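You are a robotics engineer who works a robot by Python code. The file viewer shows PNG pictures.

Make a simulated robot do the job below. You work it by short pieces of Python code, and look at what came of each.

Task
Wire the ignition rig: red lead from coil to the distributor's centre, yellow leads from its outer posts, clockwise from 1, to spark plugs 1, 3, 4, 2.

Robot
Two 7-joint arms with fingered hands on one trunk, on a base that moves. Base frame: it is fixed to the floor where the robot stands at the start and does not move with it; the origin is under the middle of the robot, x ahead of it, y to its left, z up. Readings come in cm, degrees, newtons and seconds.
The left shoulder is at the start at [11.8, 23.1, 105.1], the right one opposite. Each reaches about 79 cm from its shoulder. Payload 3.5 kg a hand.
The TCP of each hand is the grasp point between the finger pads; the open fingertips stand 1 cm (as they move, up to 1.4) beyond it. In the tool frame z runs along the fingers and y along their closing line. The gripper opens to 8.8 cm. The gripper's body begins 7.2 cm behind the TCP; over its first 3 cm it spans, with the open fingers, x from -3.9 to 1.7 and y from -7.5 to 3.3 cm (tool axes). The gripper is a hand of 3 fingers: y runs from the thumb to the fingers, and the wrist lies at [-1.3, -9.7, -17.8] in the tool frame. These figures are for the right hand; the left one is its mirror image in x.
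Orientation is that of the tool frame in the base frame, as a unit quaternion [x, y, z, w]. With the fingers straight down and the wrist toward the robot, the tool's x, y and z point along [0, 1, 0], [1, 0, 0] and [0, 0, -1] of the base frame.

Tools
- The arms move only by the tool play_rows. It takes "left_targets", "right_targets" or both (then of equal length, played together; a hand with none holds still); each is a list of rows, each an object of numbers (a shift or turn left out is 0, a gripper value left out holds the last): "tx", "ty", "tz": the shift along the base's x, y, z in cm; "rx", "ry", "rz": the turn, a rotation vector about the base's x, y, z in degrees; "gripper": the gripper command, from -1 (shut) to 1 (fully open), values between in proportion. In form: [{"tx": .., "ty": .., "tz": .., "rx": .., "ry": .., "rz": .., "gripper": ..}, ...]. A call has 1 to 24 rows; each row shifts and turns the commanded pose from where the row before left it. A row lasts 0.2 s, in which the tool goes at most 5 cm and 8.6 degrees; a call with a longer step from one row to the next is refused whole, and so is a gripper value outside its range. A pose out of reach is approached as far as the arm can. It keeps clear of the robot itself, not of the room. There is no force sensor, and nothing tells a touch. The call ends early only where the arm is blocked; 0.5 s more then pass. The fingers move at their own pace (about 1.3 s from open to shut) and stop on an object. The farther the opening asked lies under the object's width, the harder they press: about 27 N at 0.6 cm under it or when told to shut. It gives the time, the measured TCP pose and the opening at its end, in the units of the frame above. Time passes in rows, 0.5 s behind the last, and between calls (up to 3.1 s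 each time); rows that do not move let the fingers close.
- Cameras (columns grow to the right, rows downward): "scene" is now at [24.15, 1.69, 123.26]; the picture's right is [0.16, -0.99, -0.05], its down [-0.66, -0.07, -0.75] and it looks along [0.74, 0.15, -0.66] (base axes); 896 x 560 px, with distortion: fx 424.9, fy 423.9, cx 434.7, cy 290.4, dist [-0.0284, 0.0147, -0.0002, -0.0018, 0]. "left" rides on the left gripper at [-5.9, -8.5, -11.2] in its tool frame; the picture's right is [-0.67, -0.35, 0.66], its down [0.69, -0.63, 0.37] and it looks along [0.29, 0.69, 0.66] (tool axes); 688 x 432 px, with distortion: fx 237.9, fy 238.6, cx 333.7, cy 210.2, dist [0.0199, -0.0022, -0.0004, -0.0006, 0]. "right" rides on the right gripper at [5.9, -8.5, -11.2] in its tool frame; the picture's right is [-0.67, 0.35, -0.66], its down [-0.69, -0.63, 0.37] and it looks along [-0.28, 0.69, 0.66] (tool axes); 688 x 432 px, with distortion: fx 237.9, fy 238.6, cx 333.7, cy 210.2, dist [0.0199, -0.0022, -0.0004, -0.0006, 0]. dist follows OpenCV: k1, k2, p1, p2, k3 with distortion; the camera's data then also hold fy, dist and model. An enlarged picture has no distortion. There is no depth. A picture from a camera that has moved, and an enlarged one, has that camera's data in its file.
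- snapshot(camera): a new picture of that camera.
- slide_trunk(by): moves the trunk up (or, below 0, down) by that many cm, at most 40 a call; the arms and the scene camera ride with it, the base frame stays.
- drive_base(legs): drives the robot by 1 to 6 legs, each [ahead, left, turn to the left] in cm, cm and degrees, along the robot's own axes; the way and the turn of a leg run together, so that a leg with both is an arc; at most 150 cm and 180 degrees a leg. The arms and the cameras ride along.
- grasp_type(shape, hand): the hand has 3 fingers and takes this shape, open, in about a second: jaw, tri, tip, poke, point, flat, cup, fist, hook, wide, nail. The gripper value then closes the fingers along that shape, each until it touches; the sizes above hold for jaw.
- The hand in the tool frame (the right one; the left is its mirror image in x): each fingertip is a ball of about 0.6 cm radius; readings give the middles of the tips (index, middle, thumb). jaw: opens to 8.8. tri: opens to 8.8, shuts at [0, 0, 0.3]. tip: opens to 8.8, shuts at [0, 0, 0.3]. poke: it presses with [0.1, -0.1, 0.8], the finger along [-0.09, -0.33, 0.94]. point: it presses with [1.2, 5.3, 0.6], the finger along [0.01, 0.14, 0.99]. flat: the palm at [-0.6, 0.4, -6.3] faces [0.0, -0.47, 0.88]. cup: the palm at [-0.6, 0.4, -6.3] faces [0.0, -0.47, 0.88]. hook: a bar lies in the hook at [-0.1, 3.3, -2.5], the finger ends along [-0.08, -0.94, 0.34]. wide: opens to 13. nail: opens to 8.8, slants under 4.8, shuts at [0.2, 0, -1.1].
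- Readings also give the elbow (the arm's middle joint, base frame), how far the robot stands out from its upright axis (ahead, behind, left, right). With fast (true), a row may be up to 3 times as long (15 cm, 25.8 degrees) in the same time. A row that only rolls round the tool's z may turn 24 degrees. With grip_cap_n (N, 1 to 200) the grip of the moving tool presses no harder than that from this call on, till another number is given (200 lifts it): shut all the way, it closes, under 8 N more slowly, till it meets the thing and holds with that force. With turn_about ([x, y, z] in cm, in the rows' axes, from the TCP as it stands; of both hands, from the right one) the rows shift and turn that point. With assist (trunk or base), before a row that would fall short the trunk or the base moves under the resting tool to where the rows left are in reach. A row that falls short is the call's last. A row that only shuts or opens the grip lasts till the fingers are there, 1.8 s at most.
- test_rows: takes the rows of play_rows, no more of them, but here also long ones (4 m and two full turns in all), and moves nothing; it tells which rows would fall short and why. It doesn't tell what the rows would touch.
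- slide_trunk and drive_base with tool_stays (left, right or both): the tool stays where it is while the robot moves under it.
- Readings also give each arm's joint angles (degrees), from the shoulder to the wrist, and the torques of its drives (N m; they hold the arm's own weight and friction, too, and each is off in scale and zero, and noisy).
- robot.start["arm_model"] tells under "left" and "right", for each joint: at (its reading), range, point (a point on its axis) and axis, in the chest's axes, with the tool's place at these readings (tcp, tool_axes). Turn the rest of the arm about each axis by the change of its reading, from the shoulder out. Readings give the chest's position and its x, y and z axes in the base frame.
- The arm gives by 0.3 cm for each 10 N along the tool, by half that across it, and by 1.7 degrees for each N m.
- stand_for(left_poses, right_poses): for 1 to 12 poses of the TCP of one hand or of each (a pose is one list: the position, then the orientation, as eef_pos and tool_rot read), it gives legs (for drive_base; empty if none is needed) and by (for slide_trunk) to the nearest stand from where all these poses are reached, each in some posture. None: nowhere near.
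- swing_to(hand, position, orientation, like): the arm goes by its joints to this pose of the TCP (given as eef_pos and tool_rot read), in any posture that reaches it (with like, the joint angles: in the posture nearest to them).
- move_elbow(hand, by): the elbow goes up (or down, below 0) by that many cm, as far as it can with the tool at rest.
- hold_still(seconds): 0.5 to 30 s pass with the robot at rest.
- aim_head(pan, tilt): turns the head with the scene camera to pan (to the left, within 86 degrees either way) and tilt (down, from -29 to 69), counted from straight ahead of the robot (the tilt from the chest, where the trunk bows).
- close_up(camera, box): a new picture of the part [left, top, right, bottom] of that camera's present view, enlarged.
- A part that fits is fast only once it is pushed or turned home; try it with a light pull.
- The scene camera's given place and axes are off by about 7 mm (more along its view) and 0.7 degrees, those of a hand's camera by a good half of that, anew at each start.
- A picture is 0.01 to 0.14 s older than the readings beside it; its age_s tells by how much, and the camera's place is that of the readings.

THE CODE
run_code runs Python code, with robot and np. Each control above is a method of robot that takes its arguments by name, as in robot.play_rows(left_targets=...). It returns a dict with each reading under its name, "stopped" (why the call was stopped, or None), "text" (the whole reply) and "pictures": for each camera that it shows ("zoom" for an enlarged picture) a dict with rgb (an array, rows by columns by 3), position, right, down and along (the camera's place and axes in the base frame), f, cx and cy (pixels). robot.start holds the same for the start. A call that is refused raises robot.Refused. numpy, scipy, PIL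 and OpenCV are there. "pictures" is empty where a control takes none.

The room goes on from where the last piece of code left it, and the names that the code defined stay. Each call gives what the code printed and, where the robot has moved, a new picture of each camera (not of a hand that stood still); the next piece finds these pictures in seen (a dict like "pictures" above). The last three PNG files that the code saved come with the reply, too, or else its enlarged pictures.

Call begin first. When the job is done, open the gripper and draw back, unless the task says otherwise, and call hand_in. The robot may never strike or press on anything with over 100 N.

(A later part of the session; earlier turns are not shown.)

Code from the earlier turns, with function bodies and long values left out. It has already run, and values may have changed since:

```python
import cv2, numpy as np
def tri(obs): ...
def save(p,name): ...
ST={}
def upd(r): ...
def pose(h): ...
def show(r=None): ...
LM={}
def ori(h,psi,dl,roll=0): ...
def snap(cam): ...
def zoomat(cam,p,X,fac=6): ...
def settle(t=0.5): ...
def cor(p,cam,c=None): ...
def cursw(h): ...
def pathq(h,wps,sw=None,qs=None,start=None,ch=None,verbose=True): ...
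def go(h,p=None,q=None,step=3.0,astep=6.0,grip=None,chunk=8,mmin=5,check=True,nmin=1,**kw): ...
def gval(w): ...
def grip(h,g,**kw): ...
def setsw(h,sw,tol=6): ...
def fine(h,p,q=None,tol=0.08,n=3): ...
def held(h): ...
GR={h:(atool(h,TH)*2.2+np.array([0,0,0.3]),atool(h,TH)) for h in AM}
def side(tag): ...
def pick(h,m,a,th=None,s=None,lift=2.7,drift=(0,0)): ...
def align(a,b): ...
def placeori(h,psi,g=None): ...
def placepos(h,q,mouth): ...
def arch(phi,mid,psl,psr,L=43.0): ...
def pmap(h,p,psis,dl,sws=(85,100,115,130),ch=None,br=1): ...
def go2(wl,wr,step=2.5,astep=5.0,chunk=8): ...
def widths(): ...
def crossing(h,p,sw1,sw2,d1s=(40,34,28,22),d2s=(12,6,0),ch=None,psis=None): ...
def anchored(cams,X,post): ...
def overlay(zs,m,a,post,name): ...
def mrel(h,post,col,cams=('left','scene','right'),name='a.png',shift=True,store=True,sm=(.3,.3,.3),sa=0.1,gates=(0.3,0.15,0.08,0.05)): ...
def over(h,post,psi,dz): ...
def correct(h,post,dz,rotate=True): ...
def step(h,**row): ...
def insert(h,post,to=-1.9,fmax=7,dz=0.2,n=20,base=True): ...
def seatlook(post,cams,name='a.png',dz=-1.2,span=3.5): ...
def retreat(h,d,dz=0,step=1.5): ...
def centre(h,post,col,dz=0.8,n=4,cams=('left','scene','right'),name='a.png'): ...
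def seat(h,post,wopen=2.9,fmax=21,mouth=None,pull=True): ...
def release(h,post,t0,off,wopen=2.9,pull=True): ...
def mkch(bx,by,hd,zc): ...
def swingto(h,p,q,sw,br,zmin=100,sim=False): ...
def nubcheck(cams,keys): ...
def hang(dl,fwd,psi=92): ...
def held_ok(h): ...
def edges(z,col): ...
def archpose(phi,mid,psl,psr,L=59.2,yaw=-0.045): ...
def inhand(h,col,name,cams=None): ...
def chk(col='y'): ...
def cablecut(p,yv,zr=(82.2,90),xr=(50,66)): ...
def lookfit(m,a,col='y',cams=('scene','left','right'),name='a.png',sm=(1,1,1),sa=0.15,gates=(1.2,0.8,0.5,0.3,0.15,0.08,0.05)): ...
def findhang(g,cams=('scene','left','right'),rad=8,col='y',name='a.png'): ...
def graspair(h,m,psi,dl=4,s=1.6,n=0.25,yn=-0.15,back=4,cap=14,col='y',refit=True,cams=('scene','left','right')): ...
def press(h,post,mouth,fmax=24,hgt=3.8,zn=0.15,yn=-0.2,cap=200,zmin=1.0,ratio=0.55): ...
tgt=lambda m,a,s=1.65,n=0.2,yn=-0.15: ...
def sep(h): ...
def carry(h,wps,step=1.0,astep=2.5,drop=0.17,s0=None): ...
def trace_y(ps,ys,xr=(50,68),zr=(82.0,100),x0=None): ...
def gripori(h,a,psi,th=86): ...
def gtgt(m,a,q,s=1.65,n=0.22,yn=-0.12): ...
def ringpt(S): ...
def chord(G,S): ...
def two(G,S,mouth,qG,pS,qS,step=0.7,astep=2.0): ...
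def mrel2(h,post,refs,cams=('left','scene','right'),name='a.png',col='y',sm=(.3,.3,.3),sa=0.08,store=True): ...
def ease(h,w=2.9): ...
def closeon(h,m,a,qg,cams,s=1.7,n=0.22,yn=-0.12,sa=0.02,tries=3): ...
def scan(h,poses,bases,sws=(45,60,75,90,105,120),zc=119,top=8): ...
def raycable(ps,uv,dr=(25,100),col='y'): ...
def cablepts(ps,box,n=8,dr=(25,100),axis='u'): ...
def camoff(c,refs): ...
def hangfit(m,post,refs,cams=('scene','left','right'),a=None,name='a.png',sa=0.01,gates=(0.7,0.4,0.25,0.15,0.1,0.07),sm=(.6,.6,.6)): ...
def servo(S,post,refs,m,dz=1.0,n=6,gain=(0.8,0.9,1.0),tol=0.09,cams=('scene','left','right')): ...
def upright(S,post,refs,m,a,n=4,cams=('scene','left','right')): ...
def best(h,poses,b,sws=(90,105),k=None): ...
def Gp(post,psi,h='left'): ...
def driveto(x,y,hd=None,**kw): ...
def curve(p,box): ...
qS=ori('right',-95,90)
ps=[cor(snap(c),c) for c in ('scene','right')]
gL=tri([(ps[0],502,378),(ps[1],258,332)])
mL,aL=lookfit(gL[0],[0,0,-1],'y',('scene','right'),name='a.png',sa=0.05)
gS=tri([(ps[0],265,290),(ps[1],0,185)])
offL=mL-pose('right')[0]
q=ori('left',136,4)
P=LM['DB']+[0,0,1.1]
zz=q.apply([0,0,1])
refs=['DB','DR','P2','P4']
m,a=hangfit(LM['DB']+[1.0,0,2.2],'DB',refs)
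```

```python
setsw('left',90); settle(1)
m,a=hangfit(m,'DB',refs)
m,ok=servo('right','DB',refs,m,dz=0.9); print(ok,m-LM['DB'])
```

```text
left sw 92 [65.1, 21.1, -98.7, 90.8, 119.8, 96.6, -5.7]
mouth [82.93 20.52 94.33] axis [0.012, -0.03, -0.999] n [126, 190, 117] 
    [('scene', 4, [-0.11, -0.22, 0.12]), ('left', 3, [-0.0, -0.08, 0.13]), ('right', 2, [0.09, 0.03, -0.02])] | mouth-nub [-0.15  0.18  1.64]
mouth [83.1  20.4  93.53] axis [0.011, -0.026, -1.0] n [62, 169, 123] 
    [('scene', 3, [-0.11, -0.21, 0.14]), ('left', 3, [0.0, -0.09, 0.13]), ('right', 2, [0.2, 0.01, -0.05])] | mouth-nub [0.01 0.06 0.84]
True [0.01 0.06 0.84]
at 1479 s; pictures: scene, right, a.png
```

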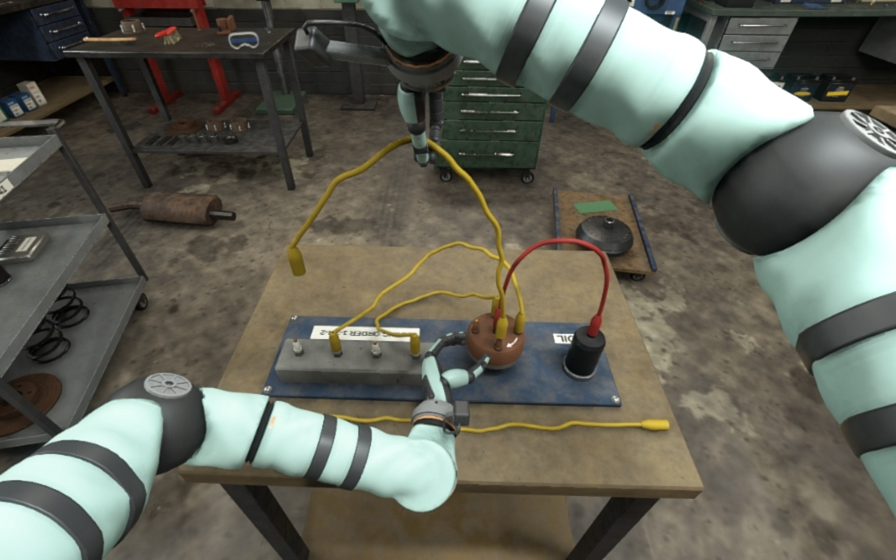

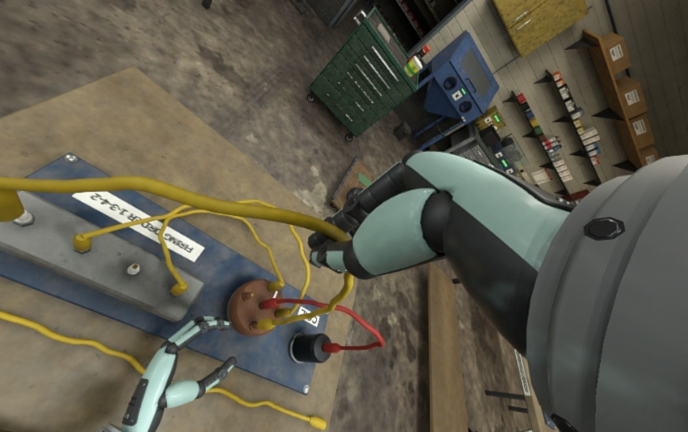

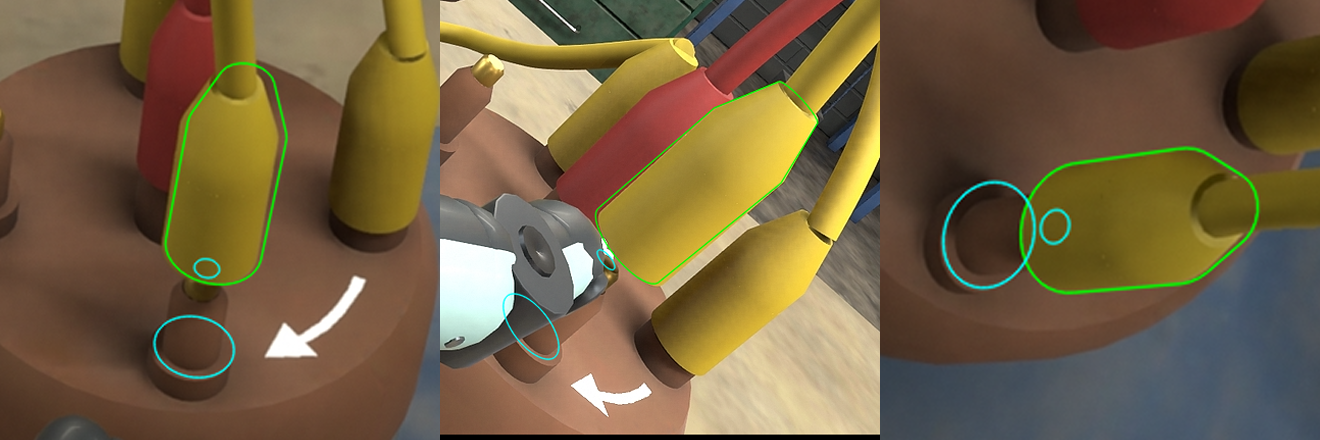

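```python
settle(8)
m,a=hangfit(m,'DB',refs)
m,ok=servo('right','DB',refs,m,dz=0.8); print(ok,m-LM['DB'])
```

```text
mouth [83.09 20.4  93.54] axis [0.011, -0.03, -0.999] n [91, 180, 126] 
    [('scene', 3, [-0.11, -0.22, 0.15]), ('left', 2, [0.02, -0.1, 0.14]), ('right', 2, [0.19, 0.01, -0.05])] | mouth-nub [0.01 0.05 0.85]
True [0.01 0.05 0.85]
at 1487 s; pictures: scene, a.png
```

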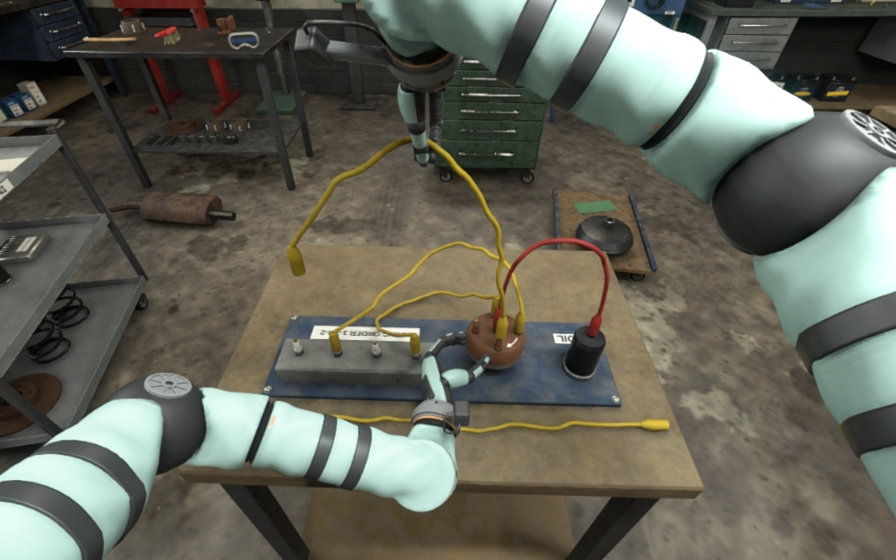

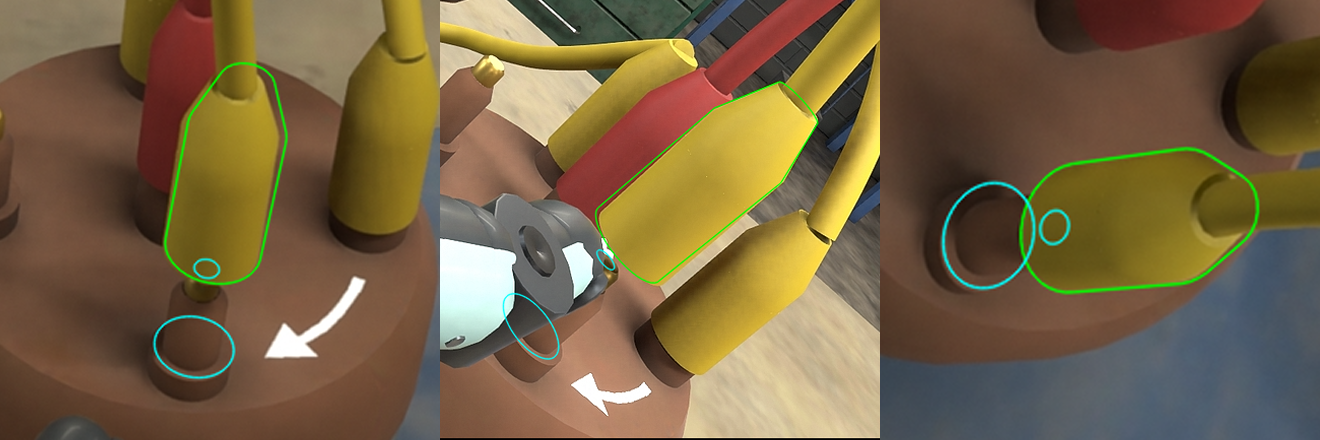

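```python
go('right',pose('right')[0]+[0,0,-1.8],step=0.25,check=False); settle(1.0)
m,a=hangfit(LM['DB']+[0,0,-0.6],'DB',refs,sa=0.15)
```

```text
mouth [83.13 20.31 92.08] axis [0.071, -0.186, -0.98] n [89, 118, 144] 
    [('scene', 3, [-0.11, -0.21, 0.14]), ('left', 2, [0.02, -0.1, 0.14]), ('right', 2, [0.21, 0.03, -0.05])] | mouth-nub [ 0.04 -0.03 -0.61]
at 1490 s; pictures: scene, right, a.png
```

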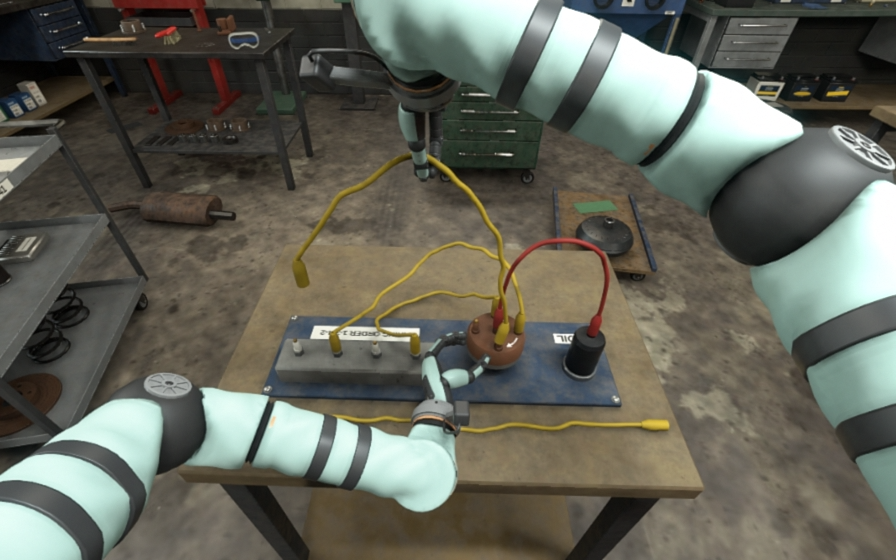

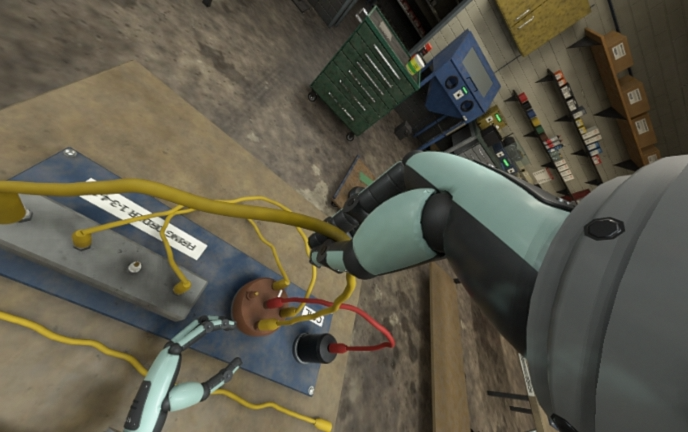

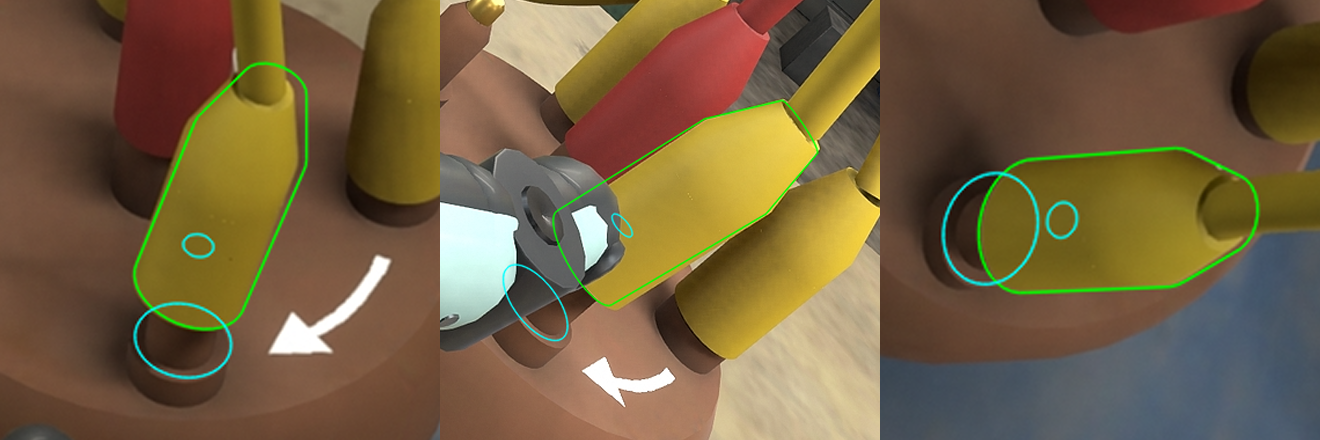

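```python
m,a=upright('right','DB',refs,m,a); print(m-LM['DB'],a)
```

```text
mouth [83.14 20.34 92.09] axis [0.028, -0.068, -0.997] n [66, 144, 129] 
    [('scene', 3, [-0.11, -0.21, 0.15]), ('left', 3, [-0.0, -0.09, 0.13]), ('right', 2, [0.0, 0.13, 0.02])] | mouth-nub [ 0.06 -0.01 -0.6 ]
mouth [83.09 20.31 92.05] axis [0.026, -0.044, -0.999] n [76, 118, 123] 
    [('scene', 3, [-0.11, -0.21, 0.14]), ('left', 2, [0.02, -0.1, 0.14]), ('right', 3, [0.01, 0.1, -0.0])] | mouth-nub [ 0.01 -0.04 -0.64]
mouth [83.1  20.44 92.07] axis [-0.003, 0.047, -0.999] n [28, 165, 122] 
    [('scene', 3, [-0.11, -0.21, 0.14]), ('left', 2, [0.02, -0.09, 0.14]), ('right', 3, [0.05, 0.1, -0.02])] | mouth-nub [ 0.02  0.09 -0.62]
[ 0.02  0.09 -0.62] [-0.    0.05 -1.  ]
at 1495 s; pictures: scene, right, a.png
```

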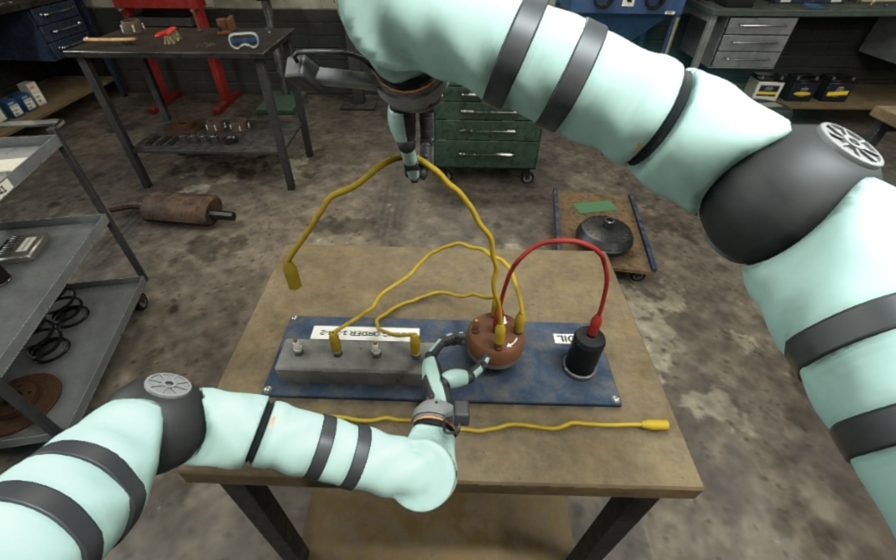

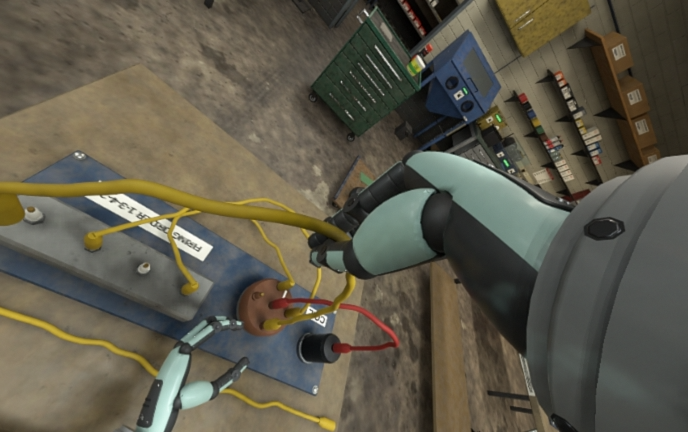

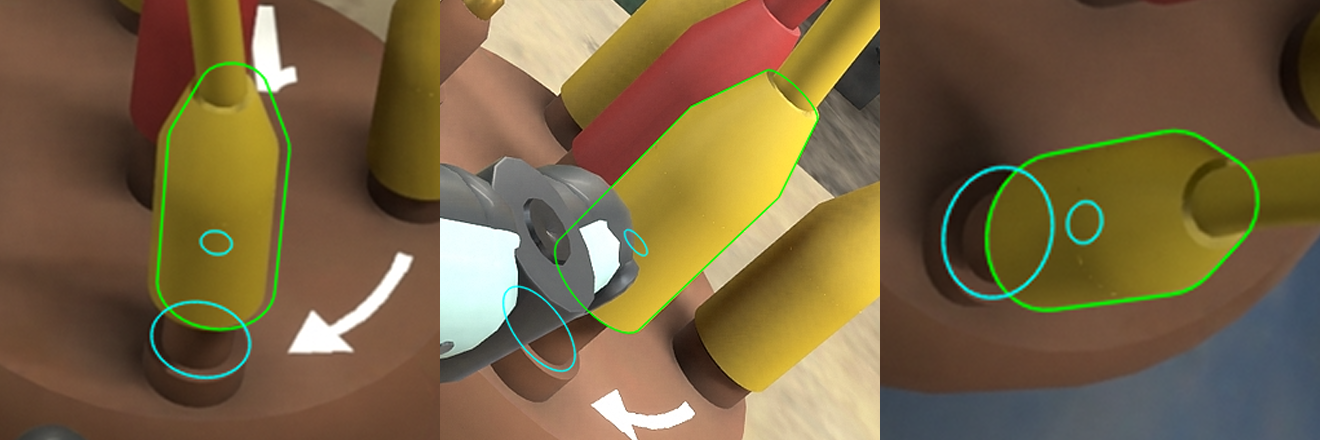

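```python
grip('left',gval(2.9),grip_cap_n=14)
oL=np.array([0.02,-0.09,0.14])
qg=ori('left',142,4); zz=qg.apply([0,0,1])
mm=LM['DB']+[0.02,0.03,-0.62]+oL
T=gtgt(mm,np.array([0,0.04,-1.]),qg,s=1.7,n=0.32)
go('left',T-4*zz,qg,step=1.5); print(fine('left',T-4*zz,qg,n=2,tol=0.1)); go('left',T,qg,step=0.5); print(fine('left',T,qg,n=3,tol=0.08))
m1,a1=lookfit(mm,a,'y',('left',),name='a.png',sm=(.1,.1,.1),sa=0.05,gates=(0.3,0.15,0.08,0.05))
p_,q_=pose('left'); print('tool',q_.inv().apply(m1-1.7*a1-p_), cursw('left'), ST['left_joint angles'])
save(zoomat('scene',cor(snap('scene'),'scene'),LM['DB'],5),'b.png')
```

```text
[-0.04  0.05 -0.01]
[-0.01 -0.04  0.02]
mouth [83.18 20.22 92.13] axis [-0.044, 0.044, -0.998] n [141] 
tool [ 0.11 -0.19  0.19] 86.37517866221117 [64.4, 6.6, -94.2, 67.2, 126.0, 89.9, -2.7]
at 1505 s; pictures: scene, left, a.png, b.png
```

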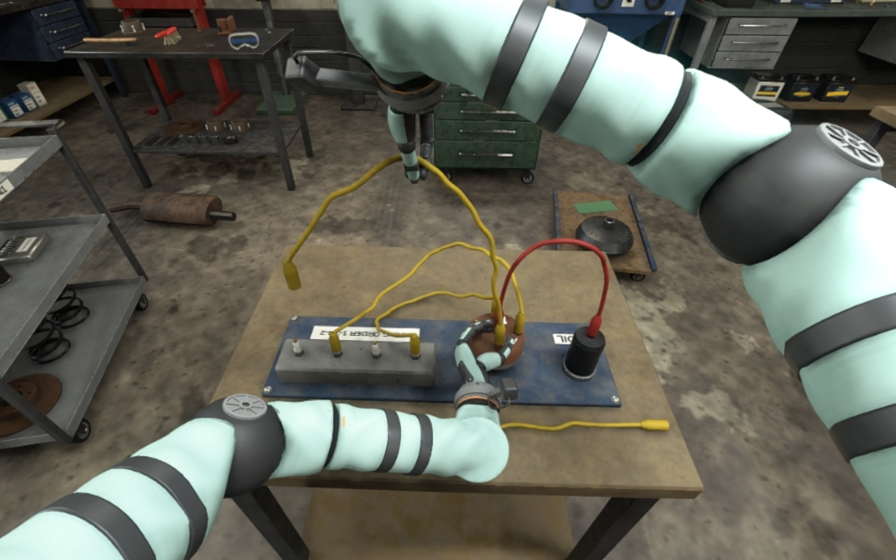

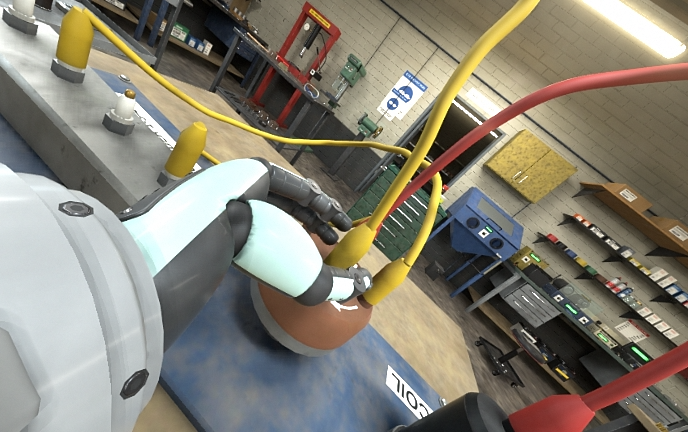

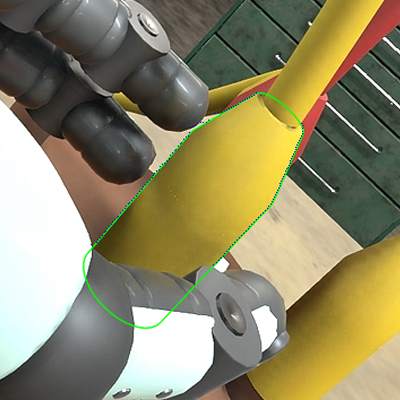

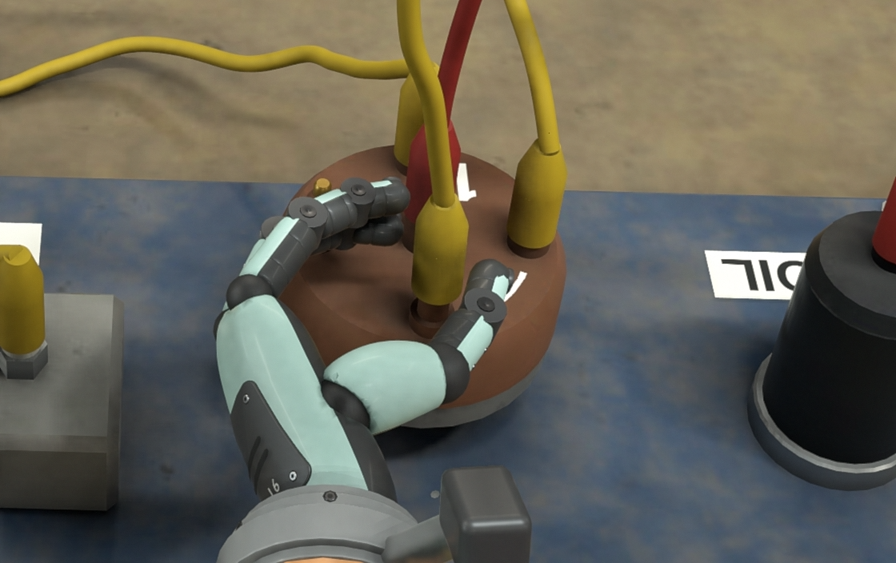

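```python
T2=gtgt(m1,a1,qg,s=1.7,n=0.32,yn=-0.12); go('left',T2,qg,step=0.3,check=False); print(fine('left',T2,qg,n=2,tol=0.07))
grip('left',-1,grip_cap_n=14); settle(0.8)
p_,q_=pose('left'); GR['left']=(q_.inv().apply(m1-p_),q_.inv().apply(a1)); print(sep('left'),ST['left_gripper_width'],ST['left_fingertips'])
inhand('left','y','a.png'); m,a=held('left'); print(m-LM['DB'],a)
```

```text
[-0.09 -0.03  0.07]
2.36 1.06 [[-0.74, 0.93, 0.38], [0.72, 0.99, 0.32], [-0.01, -1.4, 0.29]]
left s 1.83 nearest [-0.04 -0.22  0.07] theta 89 ay -0.174 n [127] w 1.06
[ 0.6  -0.1  -0.54] [ 0.14  0.11 -0.98]
at 1510 s; pictures: scene, left, a.png
```

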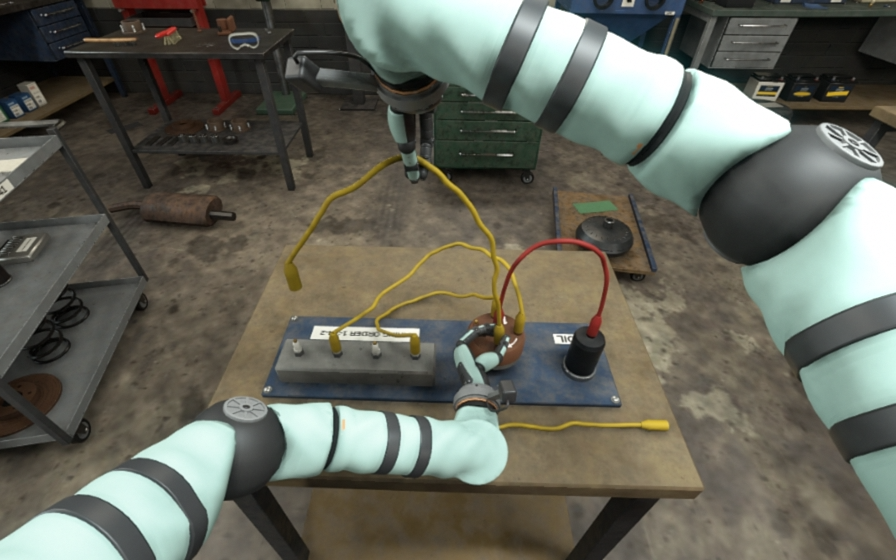

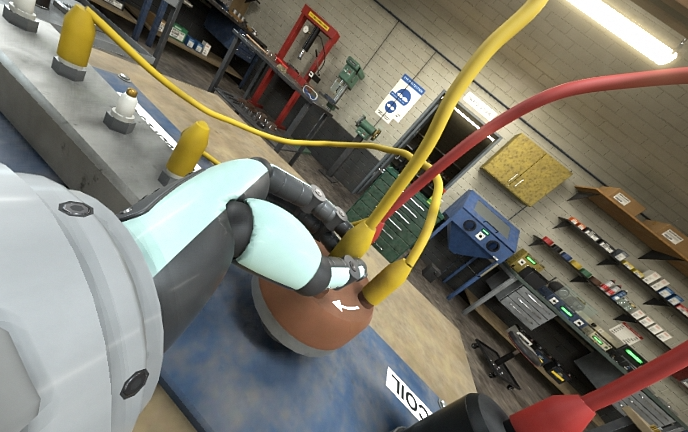

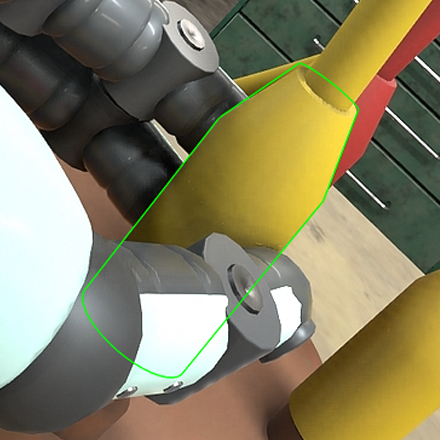

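```python
GR['left']=(q_.inv().apply(m1-p_),q_.inv().apply(a1))
m,a=mrel2('left','DB',['DR','P2','P4'],sa=0.12); print(a)
seatlook('DB',('scene','left','right'),name='b.png',dz=0,span=6);
```

```text
left 1 [ 0.05 -0.07  0.08]
    scene 3 [-0.11 -0.21  0.13]
    right 3 [ 0.05  0.1  -0.  ]
mouth [83.11 20.28 92.14] axis [-0.083, 0.102, -0.991] n [115, 94, 78] 
left s 1.83 nearest [-0.05 -0.16  0.23] theta 79 | mouth-nub [ 0.02 -0.06 -0.54] tilt 7.5 sep 2.36
[-0.08  0.1  -0.99]
at 1510 s; pictures: a.png, b.png
```

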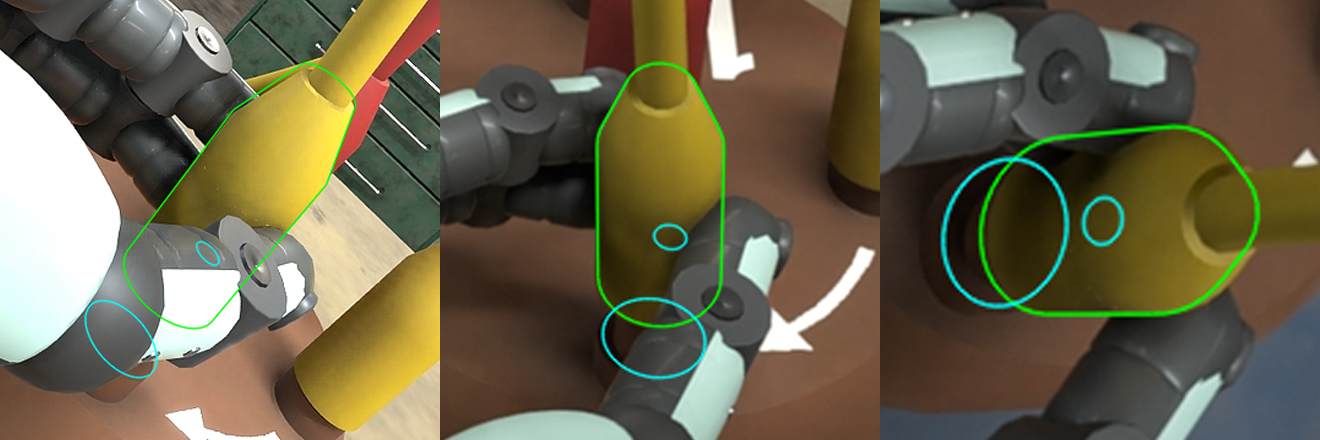

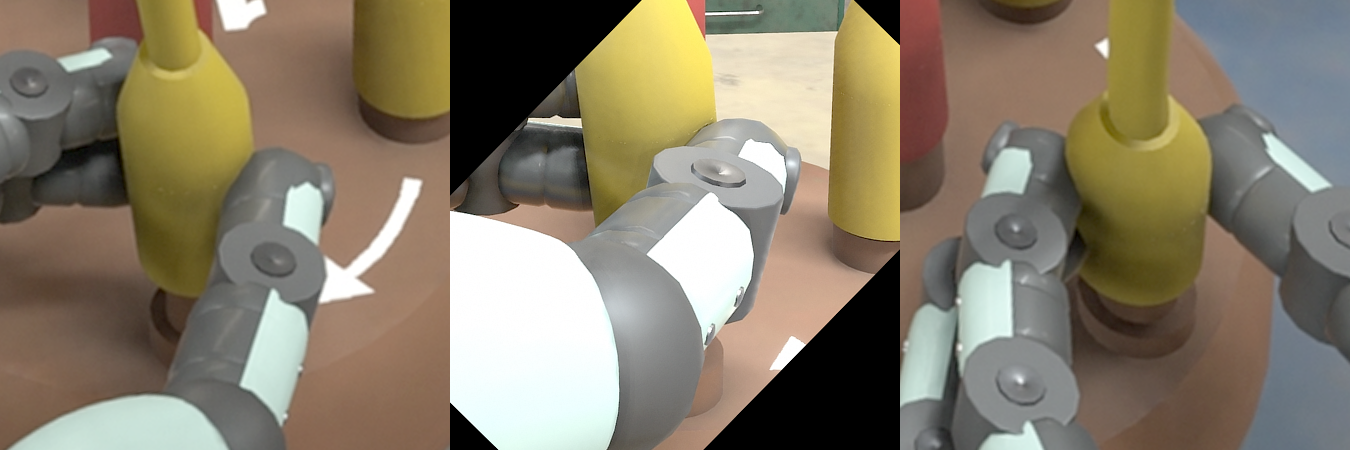

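```python
go('right',pose('right')[0]+[0,0,-1.3],step=0.4,check=False)
correct('left','DB',-0.55)
m,a=mrel2('left','DB',['DR','P2','P4'],sa=0.08); print(a)
if np.degrees(np.arccos(-a[2]))>3.5: correct('left','DB',-0.55); m,a=mrel2('left','DB',['DR','P2','P4'],sa=0.08); print(a)
insert('left','DB',to=-1.6,fmax=7)
m,a=mrel2('left','DB',['DR','P2','P4'],sa=0.08,name='b.png'); print(a)
```

```text
left 2 [ 0.05 -0.06  0.08]
    scene 3 [-0.12 -0.22  0.15]
    right 3 [ 0.03  0.19 -0.01]
mouth [83.   20.29 92.16] axis [0.018, 0.017, -1.0] n [118, 92, 103] 
left s 1.81 nearest [-0.08 -0.16  0.37] theta 79 | mouth-nub [-0.08 -0.05 -0.52] tilt 1.4 sep 2.38
[ 0.02  0.02 -1.  ]
   [-0.07 -0.02 -0.58] [0. 0. 0.] 0.97
   [-0.18  0.04 -0.77] [-0.82 -0.99  1.96] 0.97
   [-0.01 -0.1  -0.93] [-2.   -0.9   3.72] 0.9
   [-0.13  0.04 -1.11] [-1.43 -0.59  3.28] 0.99
   [ 0.01 -0.01 -1.34] [-1.3  -0.15  3.81] 0.99
   [ 0.07  0.03 -1.59] [-0.64 -0.8   6.79] 0.98
   [ 0.05  0.12 -1.56] [-1.42 -0.91  8.4 ] 0.95
    left 2 [ 0.07 -0.06  0.08]
    scene 3 [-0.1  -0.21  0.13]
    right 3 [ 0.05  0.03 -0.02]
mouth [83.1  20.35 91.31] axis [0.03, -0.0, -1.0] n [133, 46, 96] 
left s 1.62 nearest [-0.06 -0.06  0.37] theta 81 | mouth-nub [ 0.02  0.   -1.38] tilt 1.7 sep 2.38
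[ 0.03 -0.   -1.  ]
at 1521 s; pictures: scene, right, left, a.png, b.png
```

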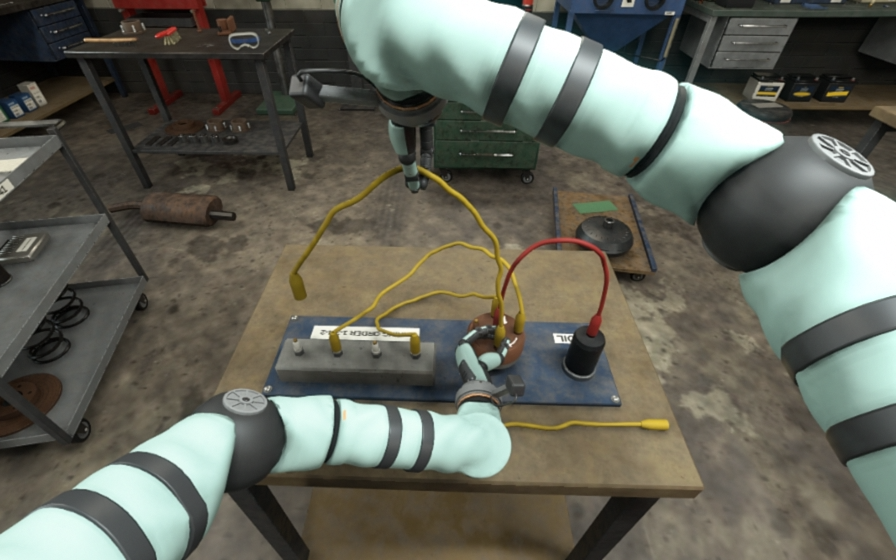

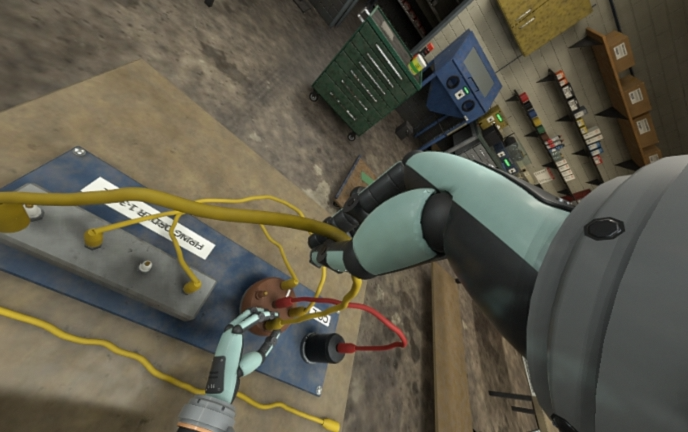

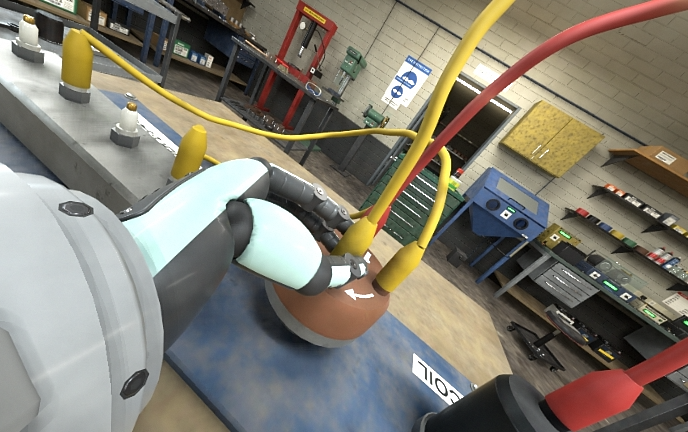

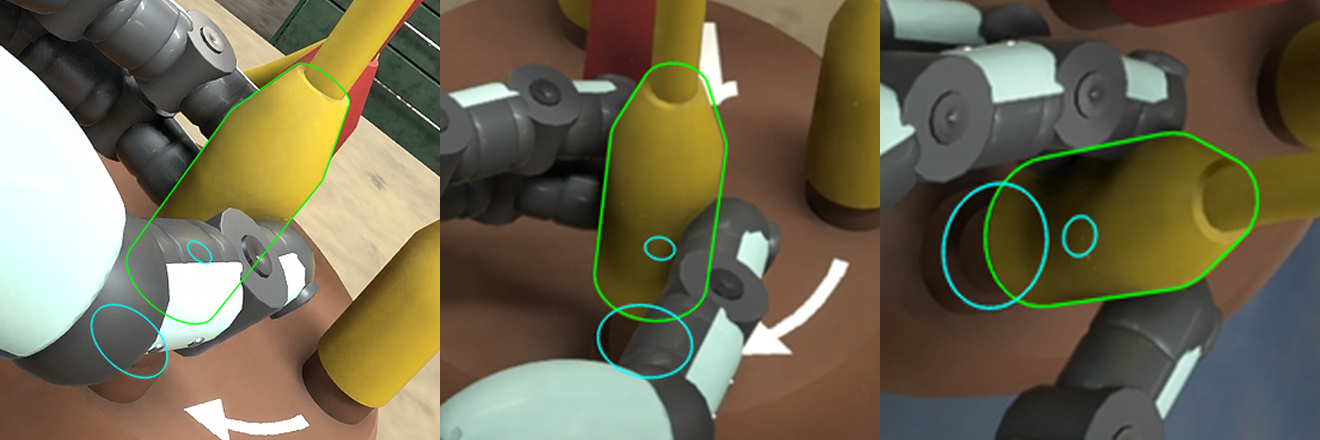

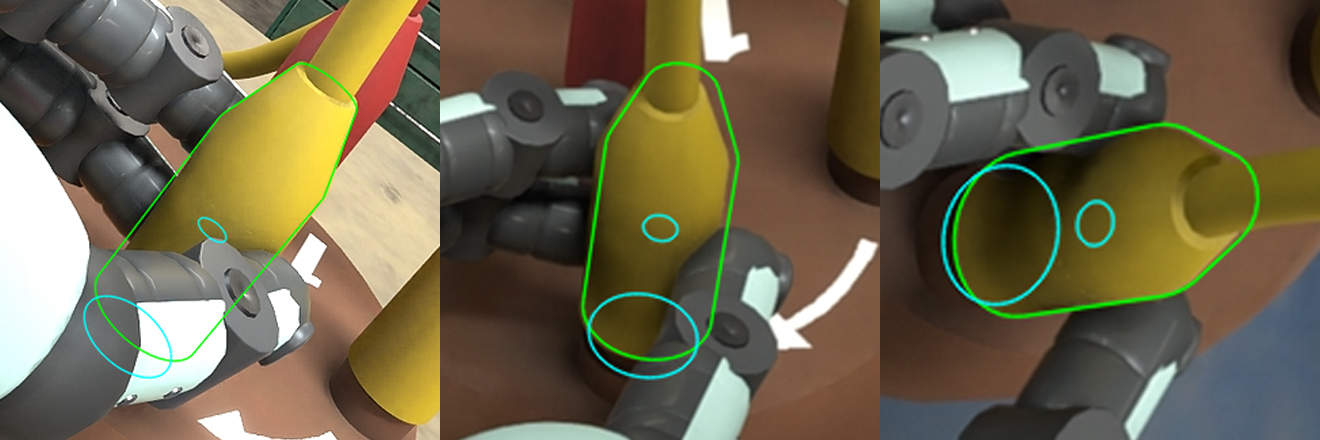

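```python
ease('left',2.9)
qg=ori('left',142,5); go('left',pose('left')[0]+[0,0,0.6],qg,step=0.3,astep=2,check=False); settle()
t0,off=press('left','DB',-1.38,zn=0.28,yn=-0.15,fmax=22,hgt=3.85,ratio=0.6)
```

```text
eased [ 0.79  1.51 -0.61]
fine [-0.01 -0.03 -0.01]
0.48 [[-0.74, 0.28, 0.29], [0.71, 1.01, 0.31], [-0.12, -0.99, 0.19]] [-0.55  0.53  3.55]
   [-0.16 -0.06  2.47] [-4.4   0.12 10.28] side y,z 2.6 3.5 0.35
   [-0.04 -0.02  2.42] [-3.47 -0.48 13.73] side y,z 2.5 2.4 0.38
   [-0.17 -0.12  2.38] [-4.99  0.88 16.85] side y,z 2.4 4.5 0.38
   [-0.09 -0.02  2.01] [-4.85  0.49 15.97] side y,z 2.6 4.1 0.38
   [-0.03 -0.04  1.89] [-5.69 -0.26 18.27] side y,z 3.7 4.3 0.38
   [-0.05  0.    1.84] [-8.12  0.04 22.78] side y,z 5.0 6.4 0.38
at 1539 s; pictures: scene, left
```

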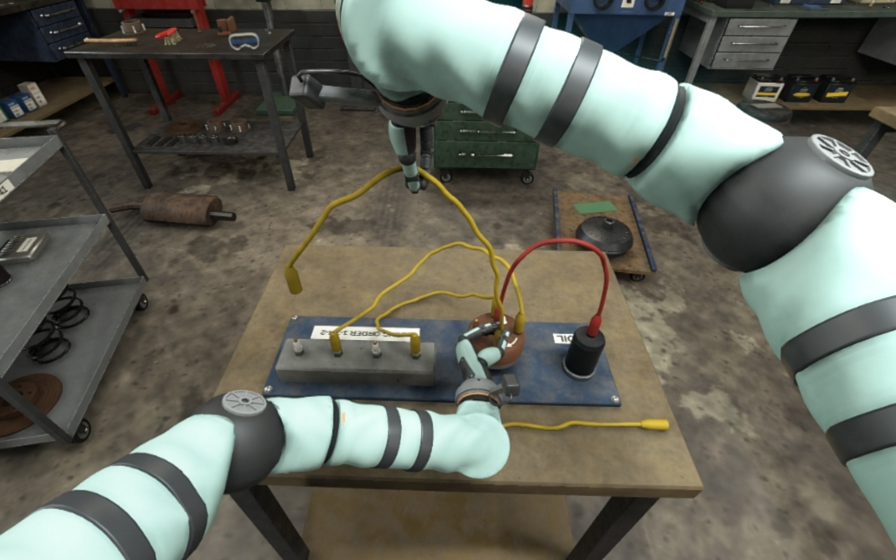

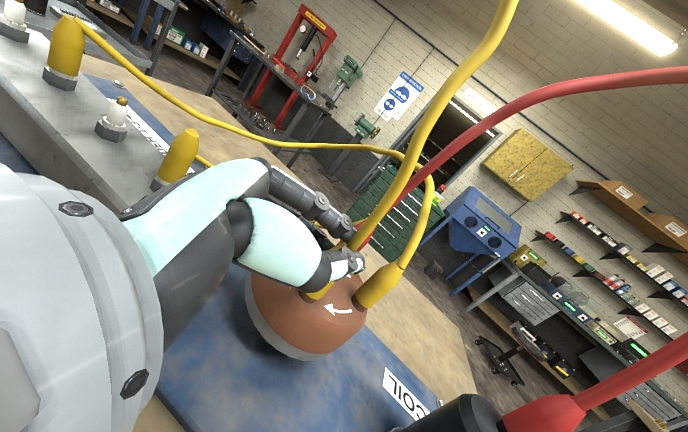

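```python
release('left','DB',t0,off,wopen=2.9)
go('left',pose('left')[0]+[0,0,0.3],check=False); retreat('left',5.0,dz=0.5,step=1.0); settle()
seatlook('DB',('scene','left','right'),name='a.png',dz=-1.2,span=4.5)
m,a=hangfit(LM['DB']+[0,0,-1.8],'DB',['DR','P2','P4'],sa=0.05,name='b.png')
```

```text
pull [-0.03 -0.03  2.06] [-5.16  1.32 -7.13]
mouth [83.14 20.32 90.83] axis [-0.026, 0.046, -0.999] n [143, 136, 121] 
    [('scene', 3, [-0.11, -0.21, 0.14]), ('left', 2, [0.04, -0.02, -0.03]), ('right', 3, [0.02, -0.05, -0.0])] | mouth-nub [ 0.06 -0.03 -1.86]
at 1547 s; pictures: scene, left, a.png, b.png
```

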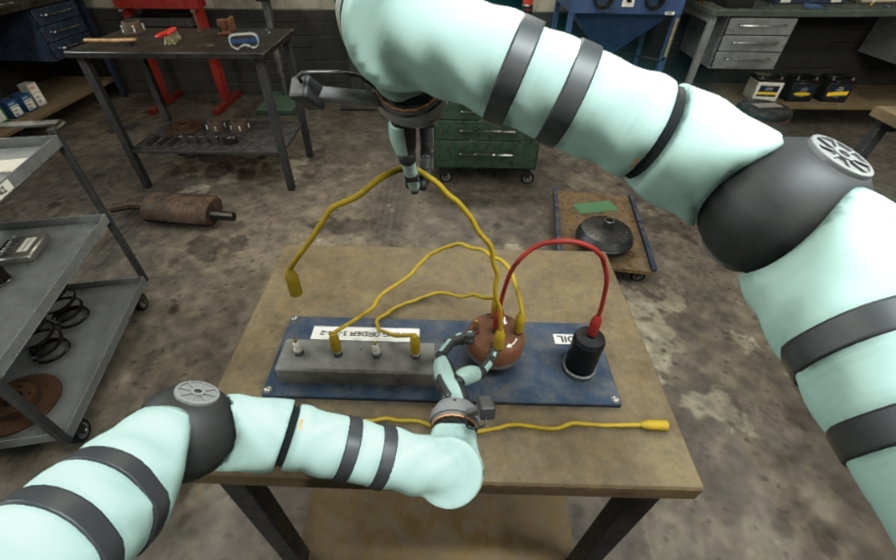

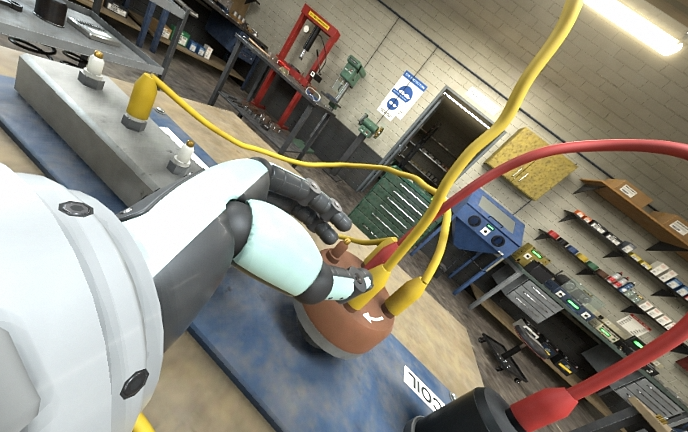

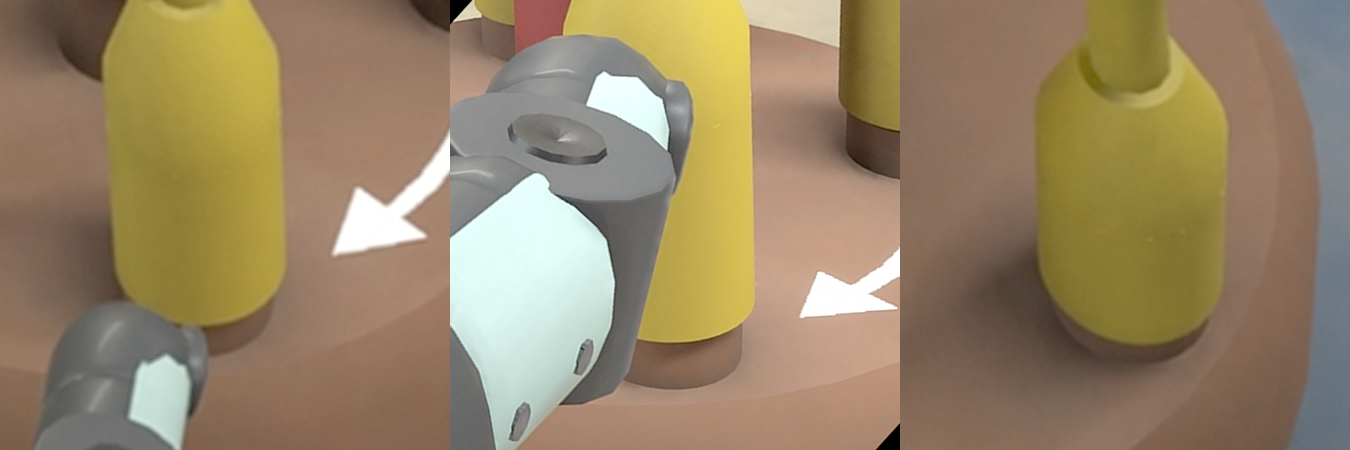

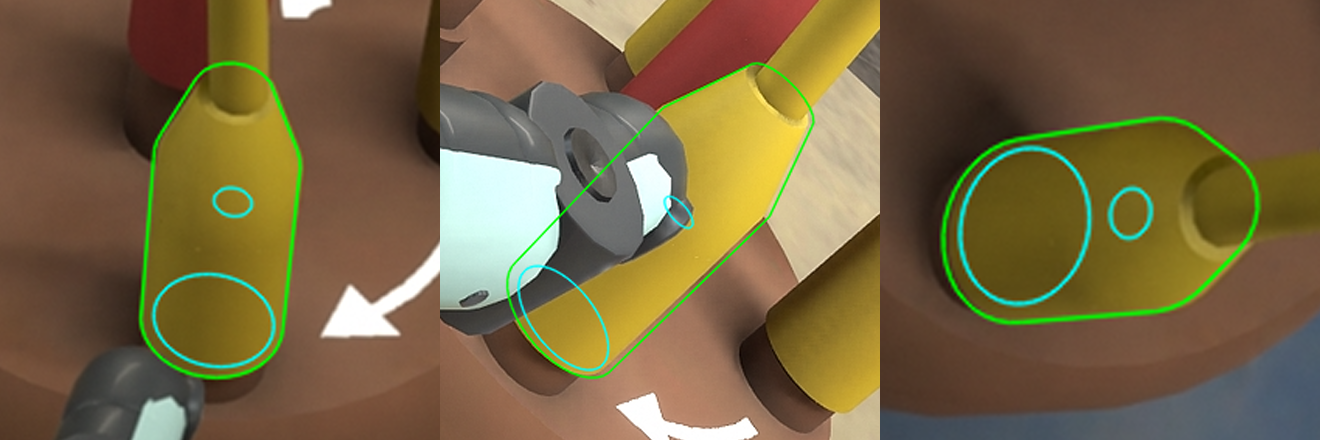

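```python
retreat('left',5,dz=2)
q4=ori('left',150,4); z4=q4.apply([0,0,1]); P=LM['P4']+[0,0,1.1]
go('left',[96,3,98],ori('left',145,4)); go('left',[97,-15,97],q4); go('left',P-8*z4+[0,0,2.5],q4,step=2); setsw('left',90); settle(1)
ps=[cor(snap(c),c) for c in ('scene','left','right')]
pS=pose('right')[0]; print(pS)
mS,aS=findhang(pS+[1.5,-17,-15],cams=('scene','left','right'),rad=7); print('offset',mS-pS); show()
```

```text
left sw 91 [23.1, 61.6, -60.0, 105.8, 108.2, 65.2, 8.9]
[ 86.02   7.29 121.92]
coarse [ 88.92  -9.11 105.52] 1.83
mouth [ 89.14  -8.95 106.51] axis [-0.004, 0.001, -1.0] n [194] 
offset [  3.12 -16.24 -15.41]
left [ 91.68 -17.73  94.54] x [ 0.06 -0.03 -1.  ] y [-0.5  -0.87 -0.  ] z [-0.86  0.5  -0.06] w 2.89 q [23.2, 61.6, -60.1, 105.8, 108.1, 65.3, 9.0] elb [130.72, -34.75, 108.61]
right [ 86.02   7.29 121.92] x [-0.09 -1.    0.  ] y [-1.    0.09  0.  ] z [-0.  0. -1.] w 0.0 q [101.5, 24.1, -58.1, 75.6, 102.0, -125.2, 119.1] elb [103.77, 33.39, 131.29]
t 1555.5 base [139.95, 14.67, -175.2] chest [141.16, 14.81, 123.25] trunk [-30.8, 14.7] out [58.2, 24.6, 55.7, 30.5]
at 1556 s; pictures: scene, left, a.png
```

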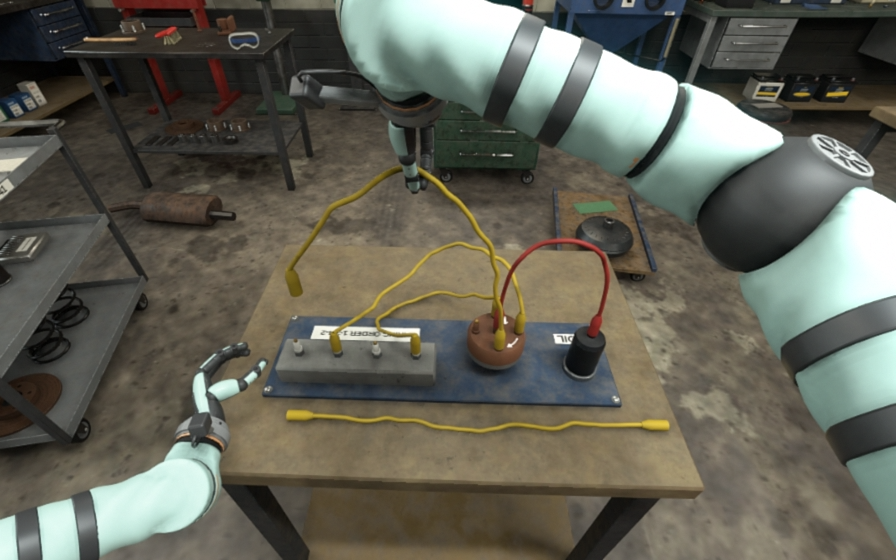

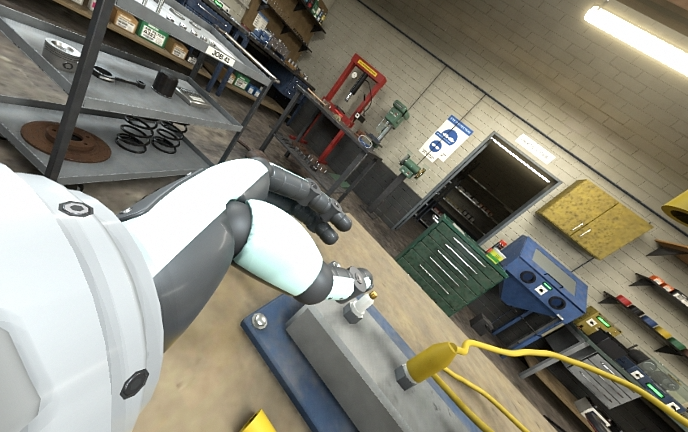

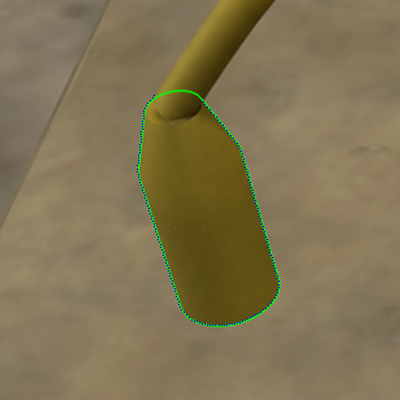

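```python
qS2=ori('right',-95,97)
c=pathq('right',[([84,3,116],ori('right',-95,94)),([82,0.5,111.5],qS2),([81.5,0.5,105],qS2)])
if c['m']>12:
    go('right',[84.5,3.5,117],ori('right',-95,94),step=0.7,astep=1.5); go('right',[83,0.8,113],qS2,step=0.6,astep=1.5); settle(2)
    pS=pose('right')[0]
    mS,aS=findhang(pS+[3,-14.5,-17],cams=('scene','left','right'),rad=5); print('offset',mS-pS,mS-LM['P4'])
```

```text
right [ 84.   3. 116.] sw 83 [ 100   12  -62   59   91 -116  110] minmargin 35 ez 128 jump 6
   right [ 82.    0.5 111.5] sw 83 [ 101    1  -64   39   82 -106   98] minmargin 24 ez 126 jump 11
   right [ 81.5   0.5 105. ] sw 83 [ 95  -2 -68  37  76 -98  97] minmargin 21 ez 123 jump 11
coarse [ 83.35 -11.02  92.67] 2.72
mouth [ 83.45 -10.72  92.88] axis [-0.161, 0.038, -0.986] n [6, 202, 64] 
offset [  0.5  -11.6  -20.19] [-1.18  3.32  2.4 ]
at 1565 s; pictures: scene, right, a.png
```

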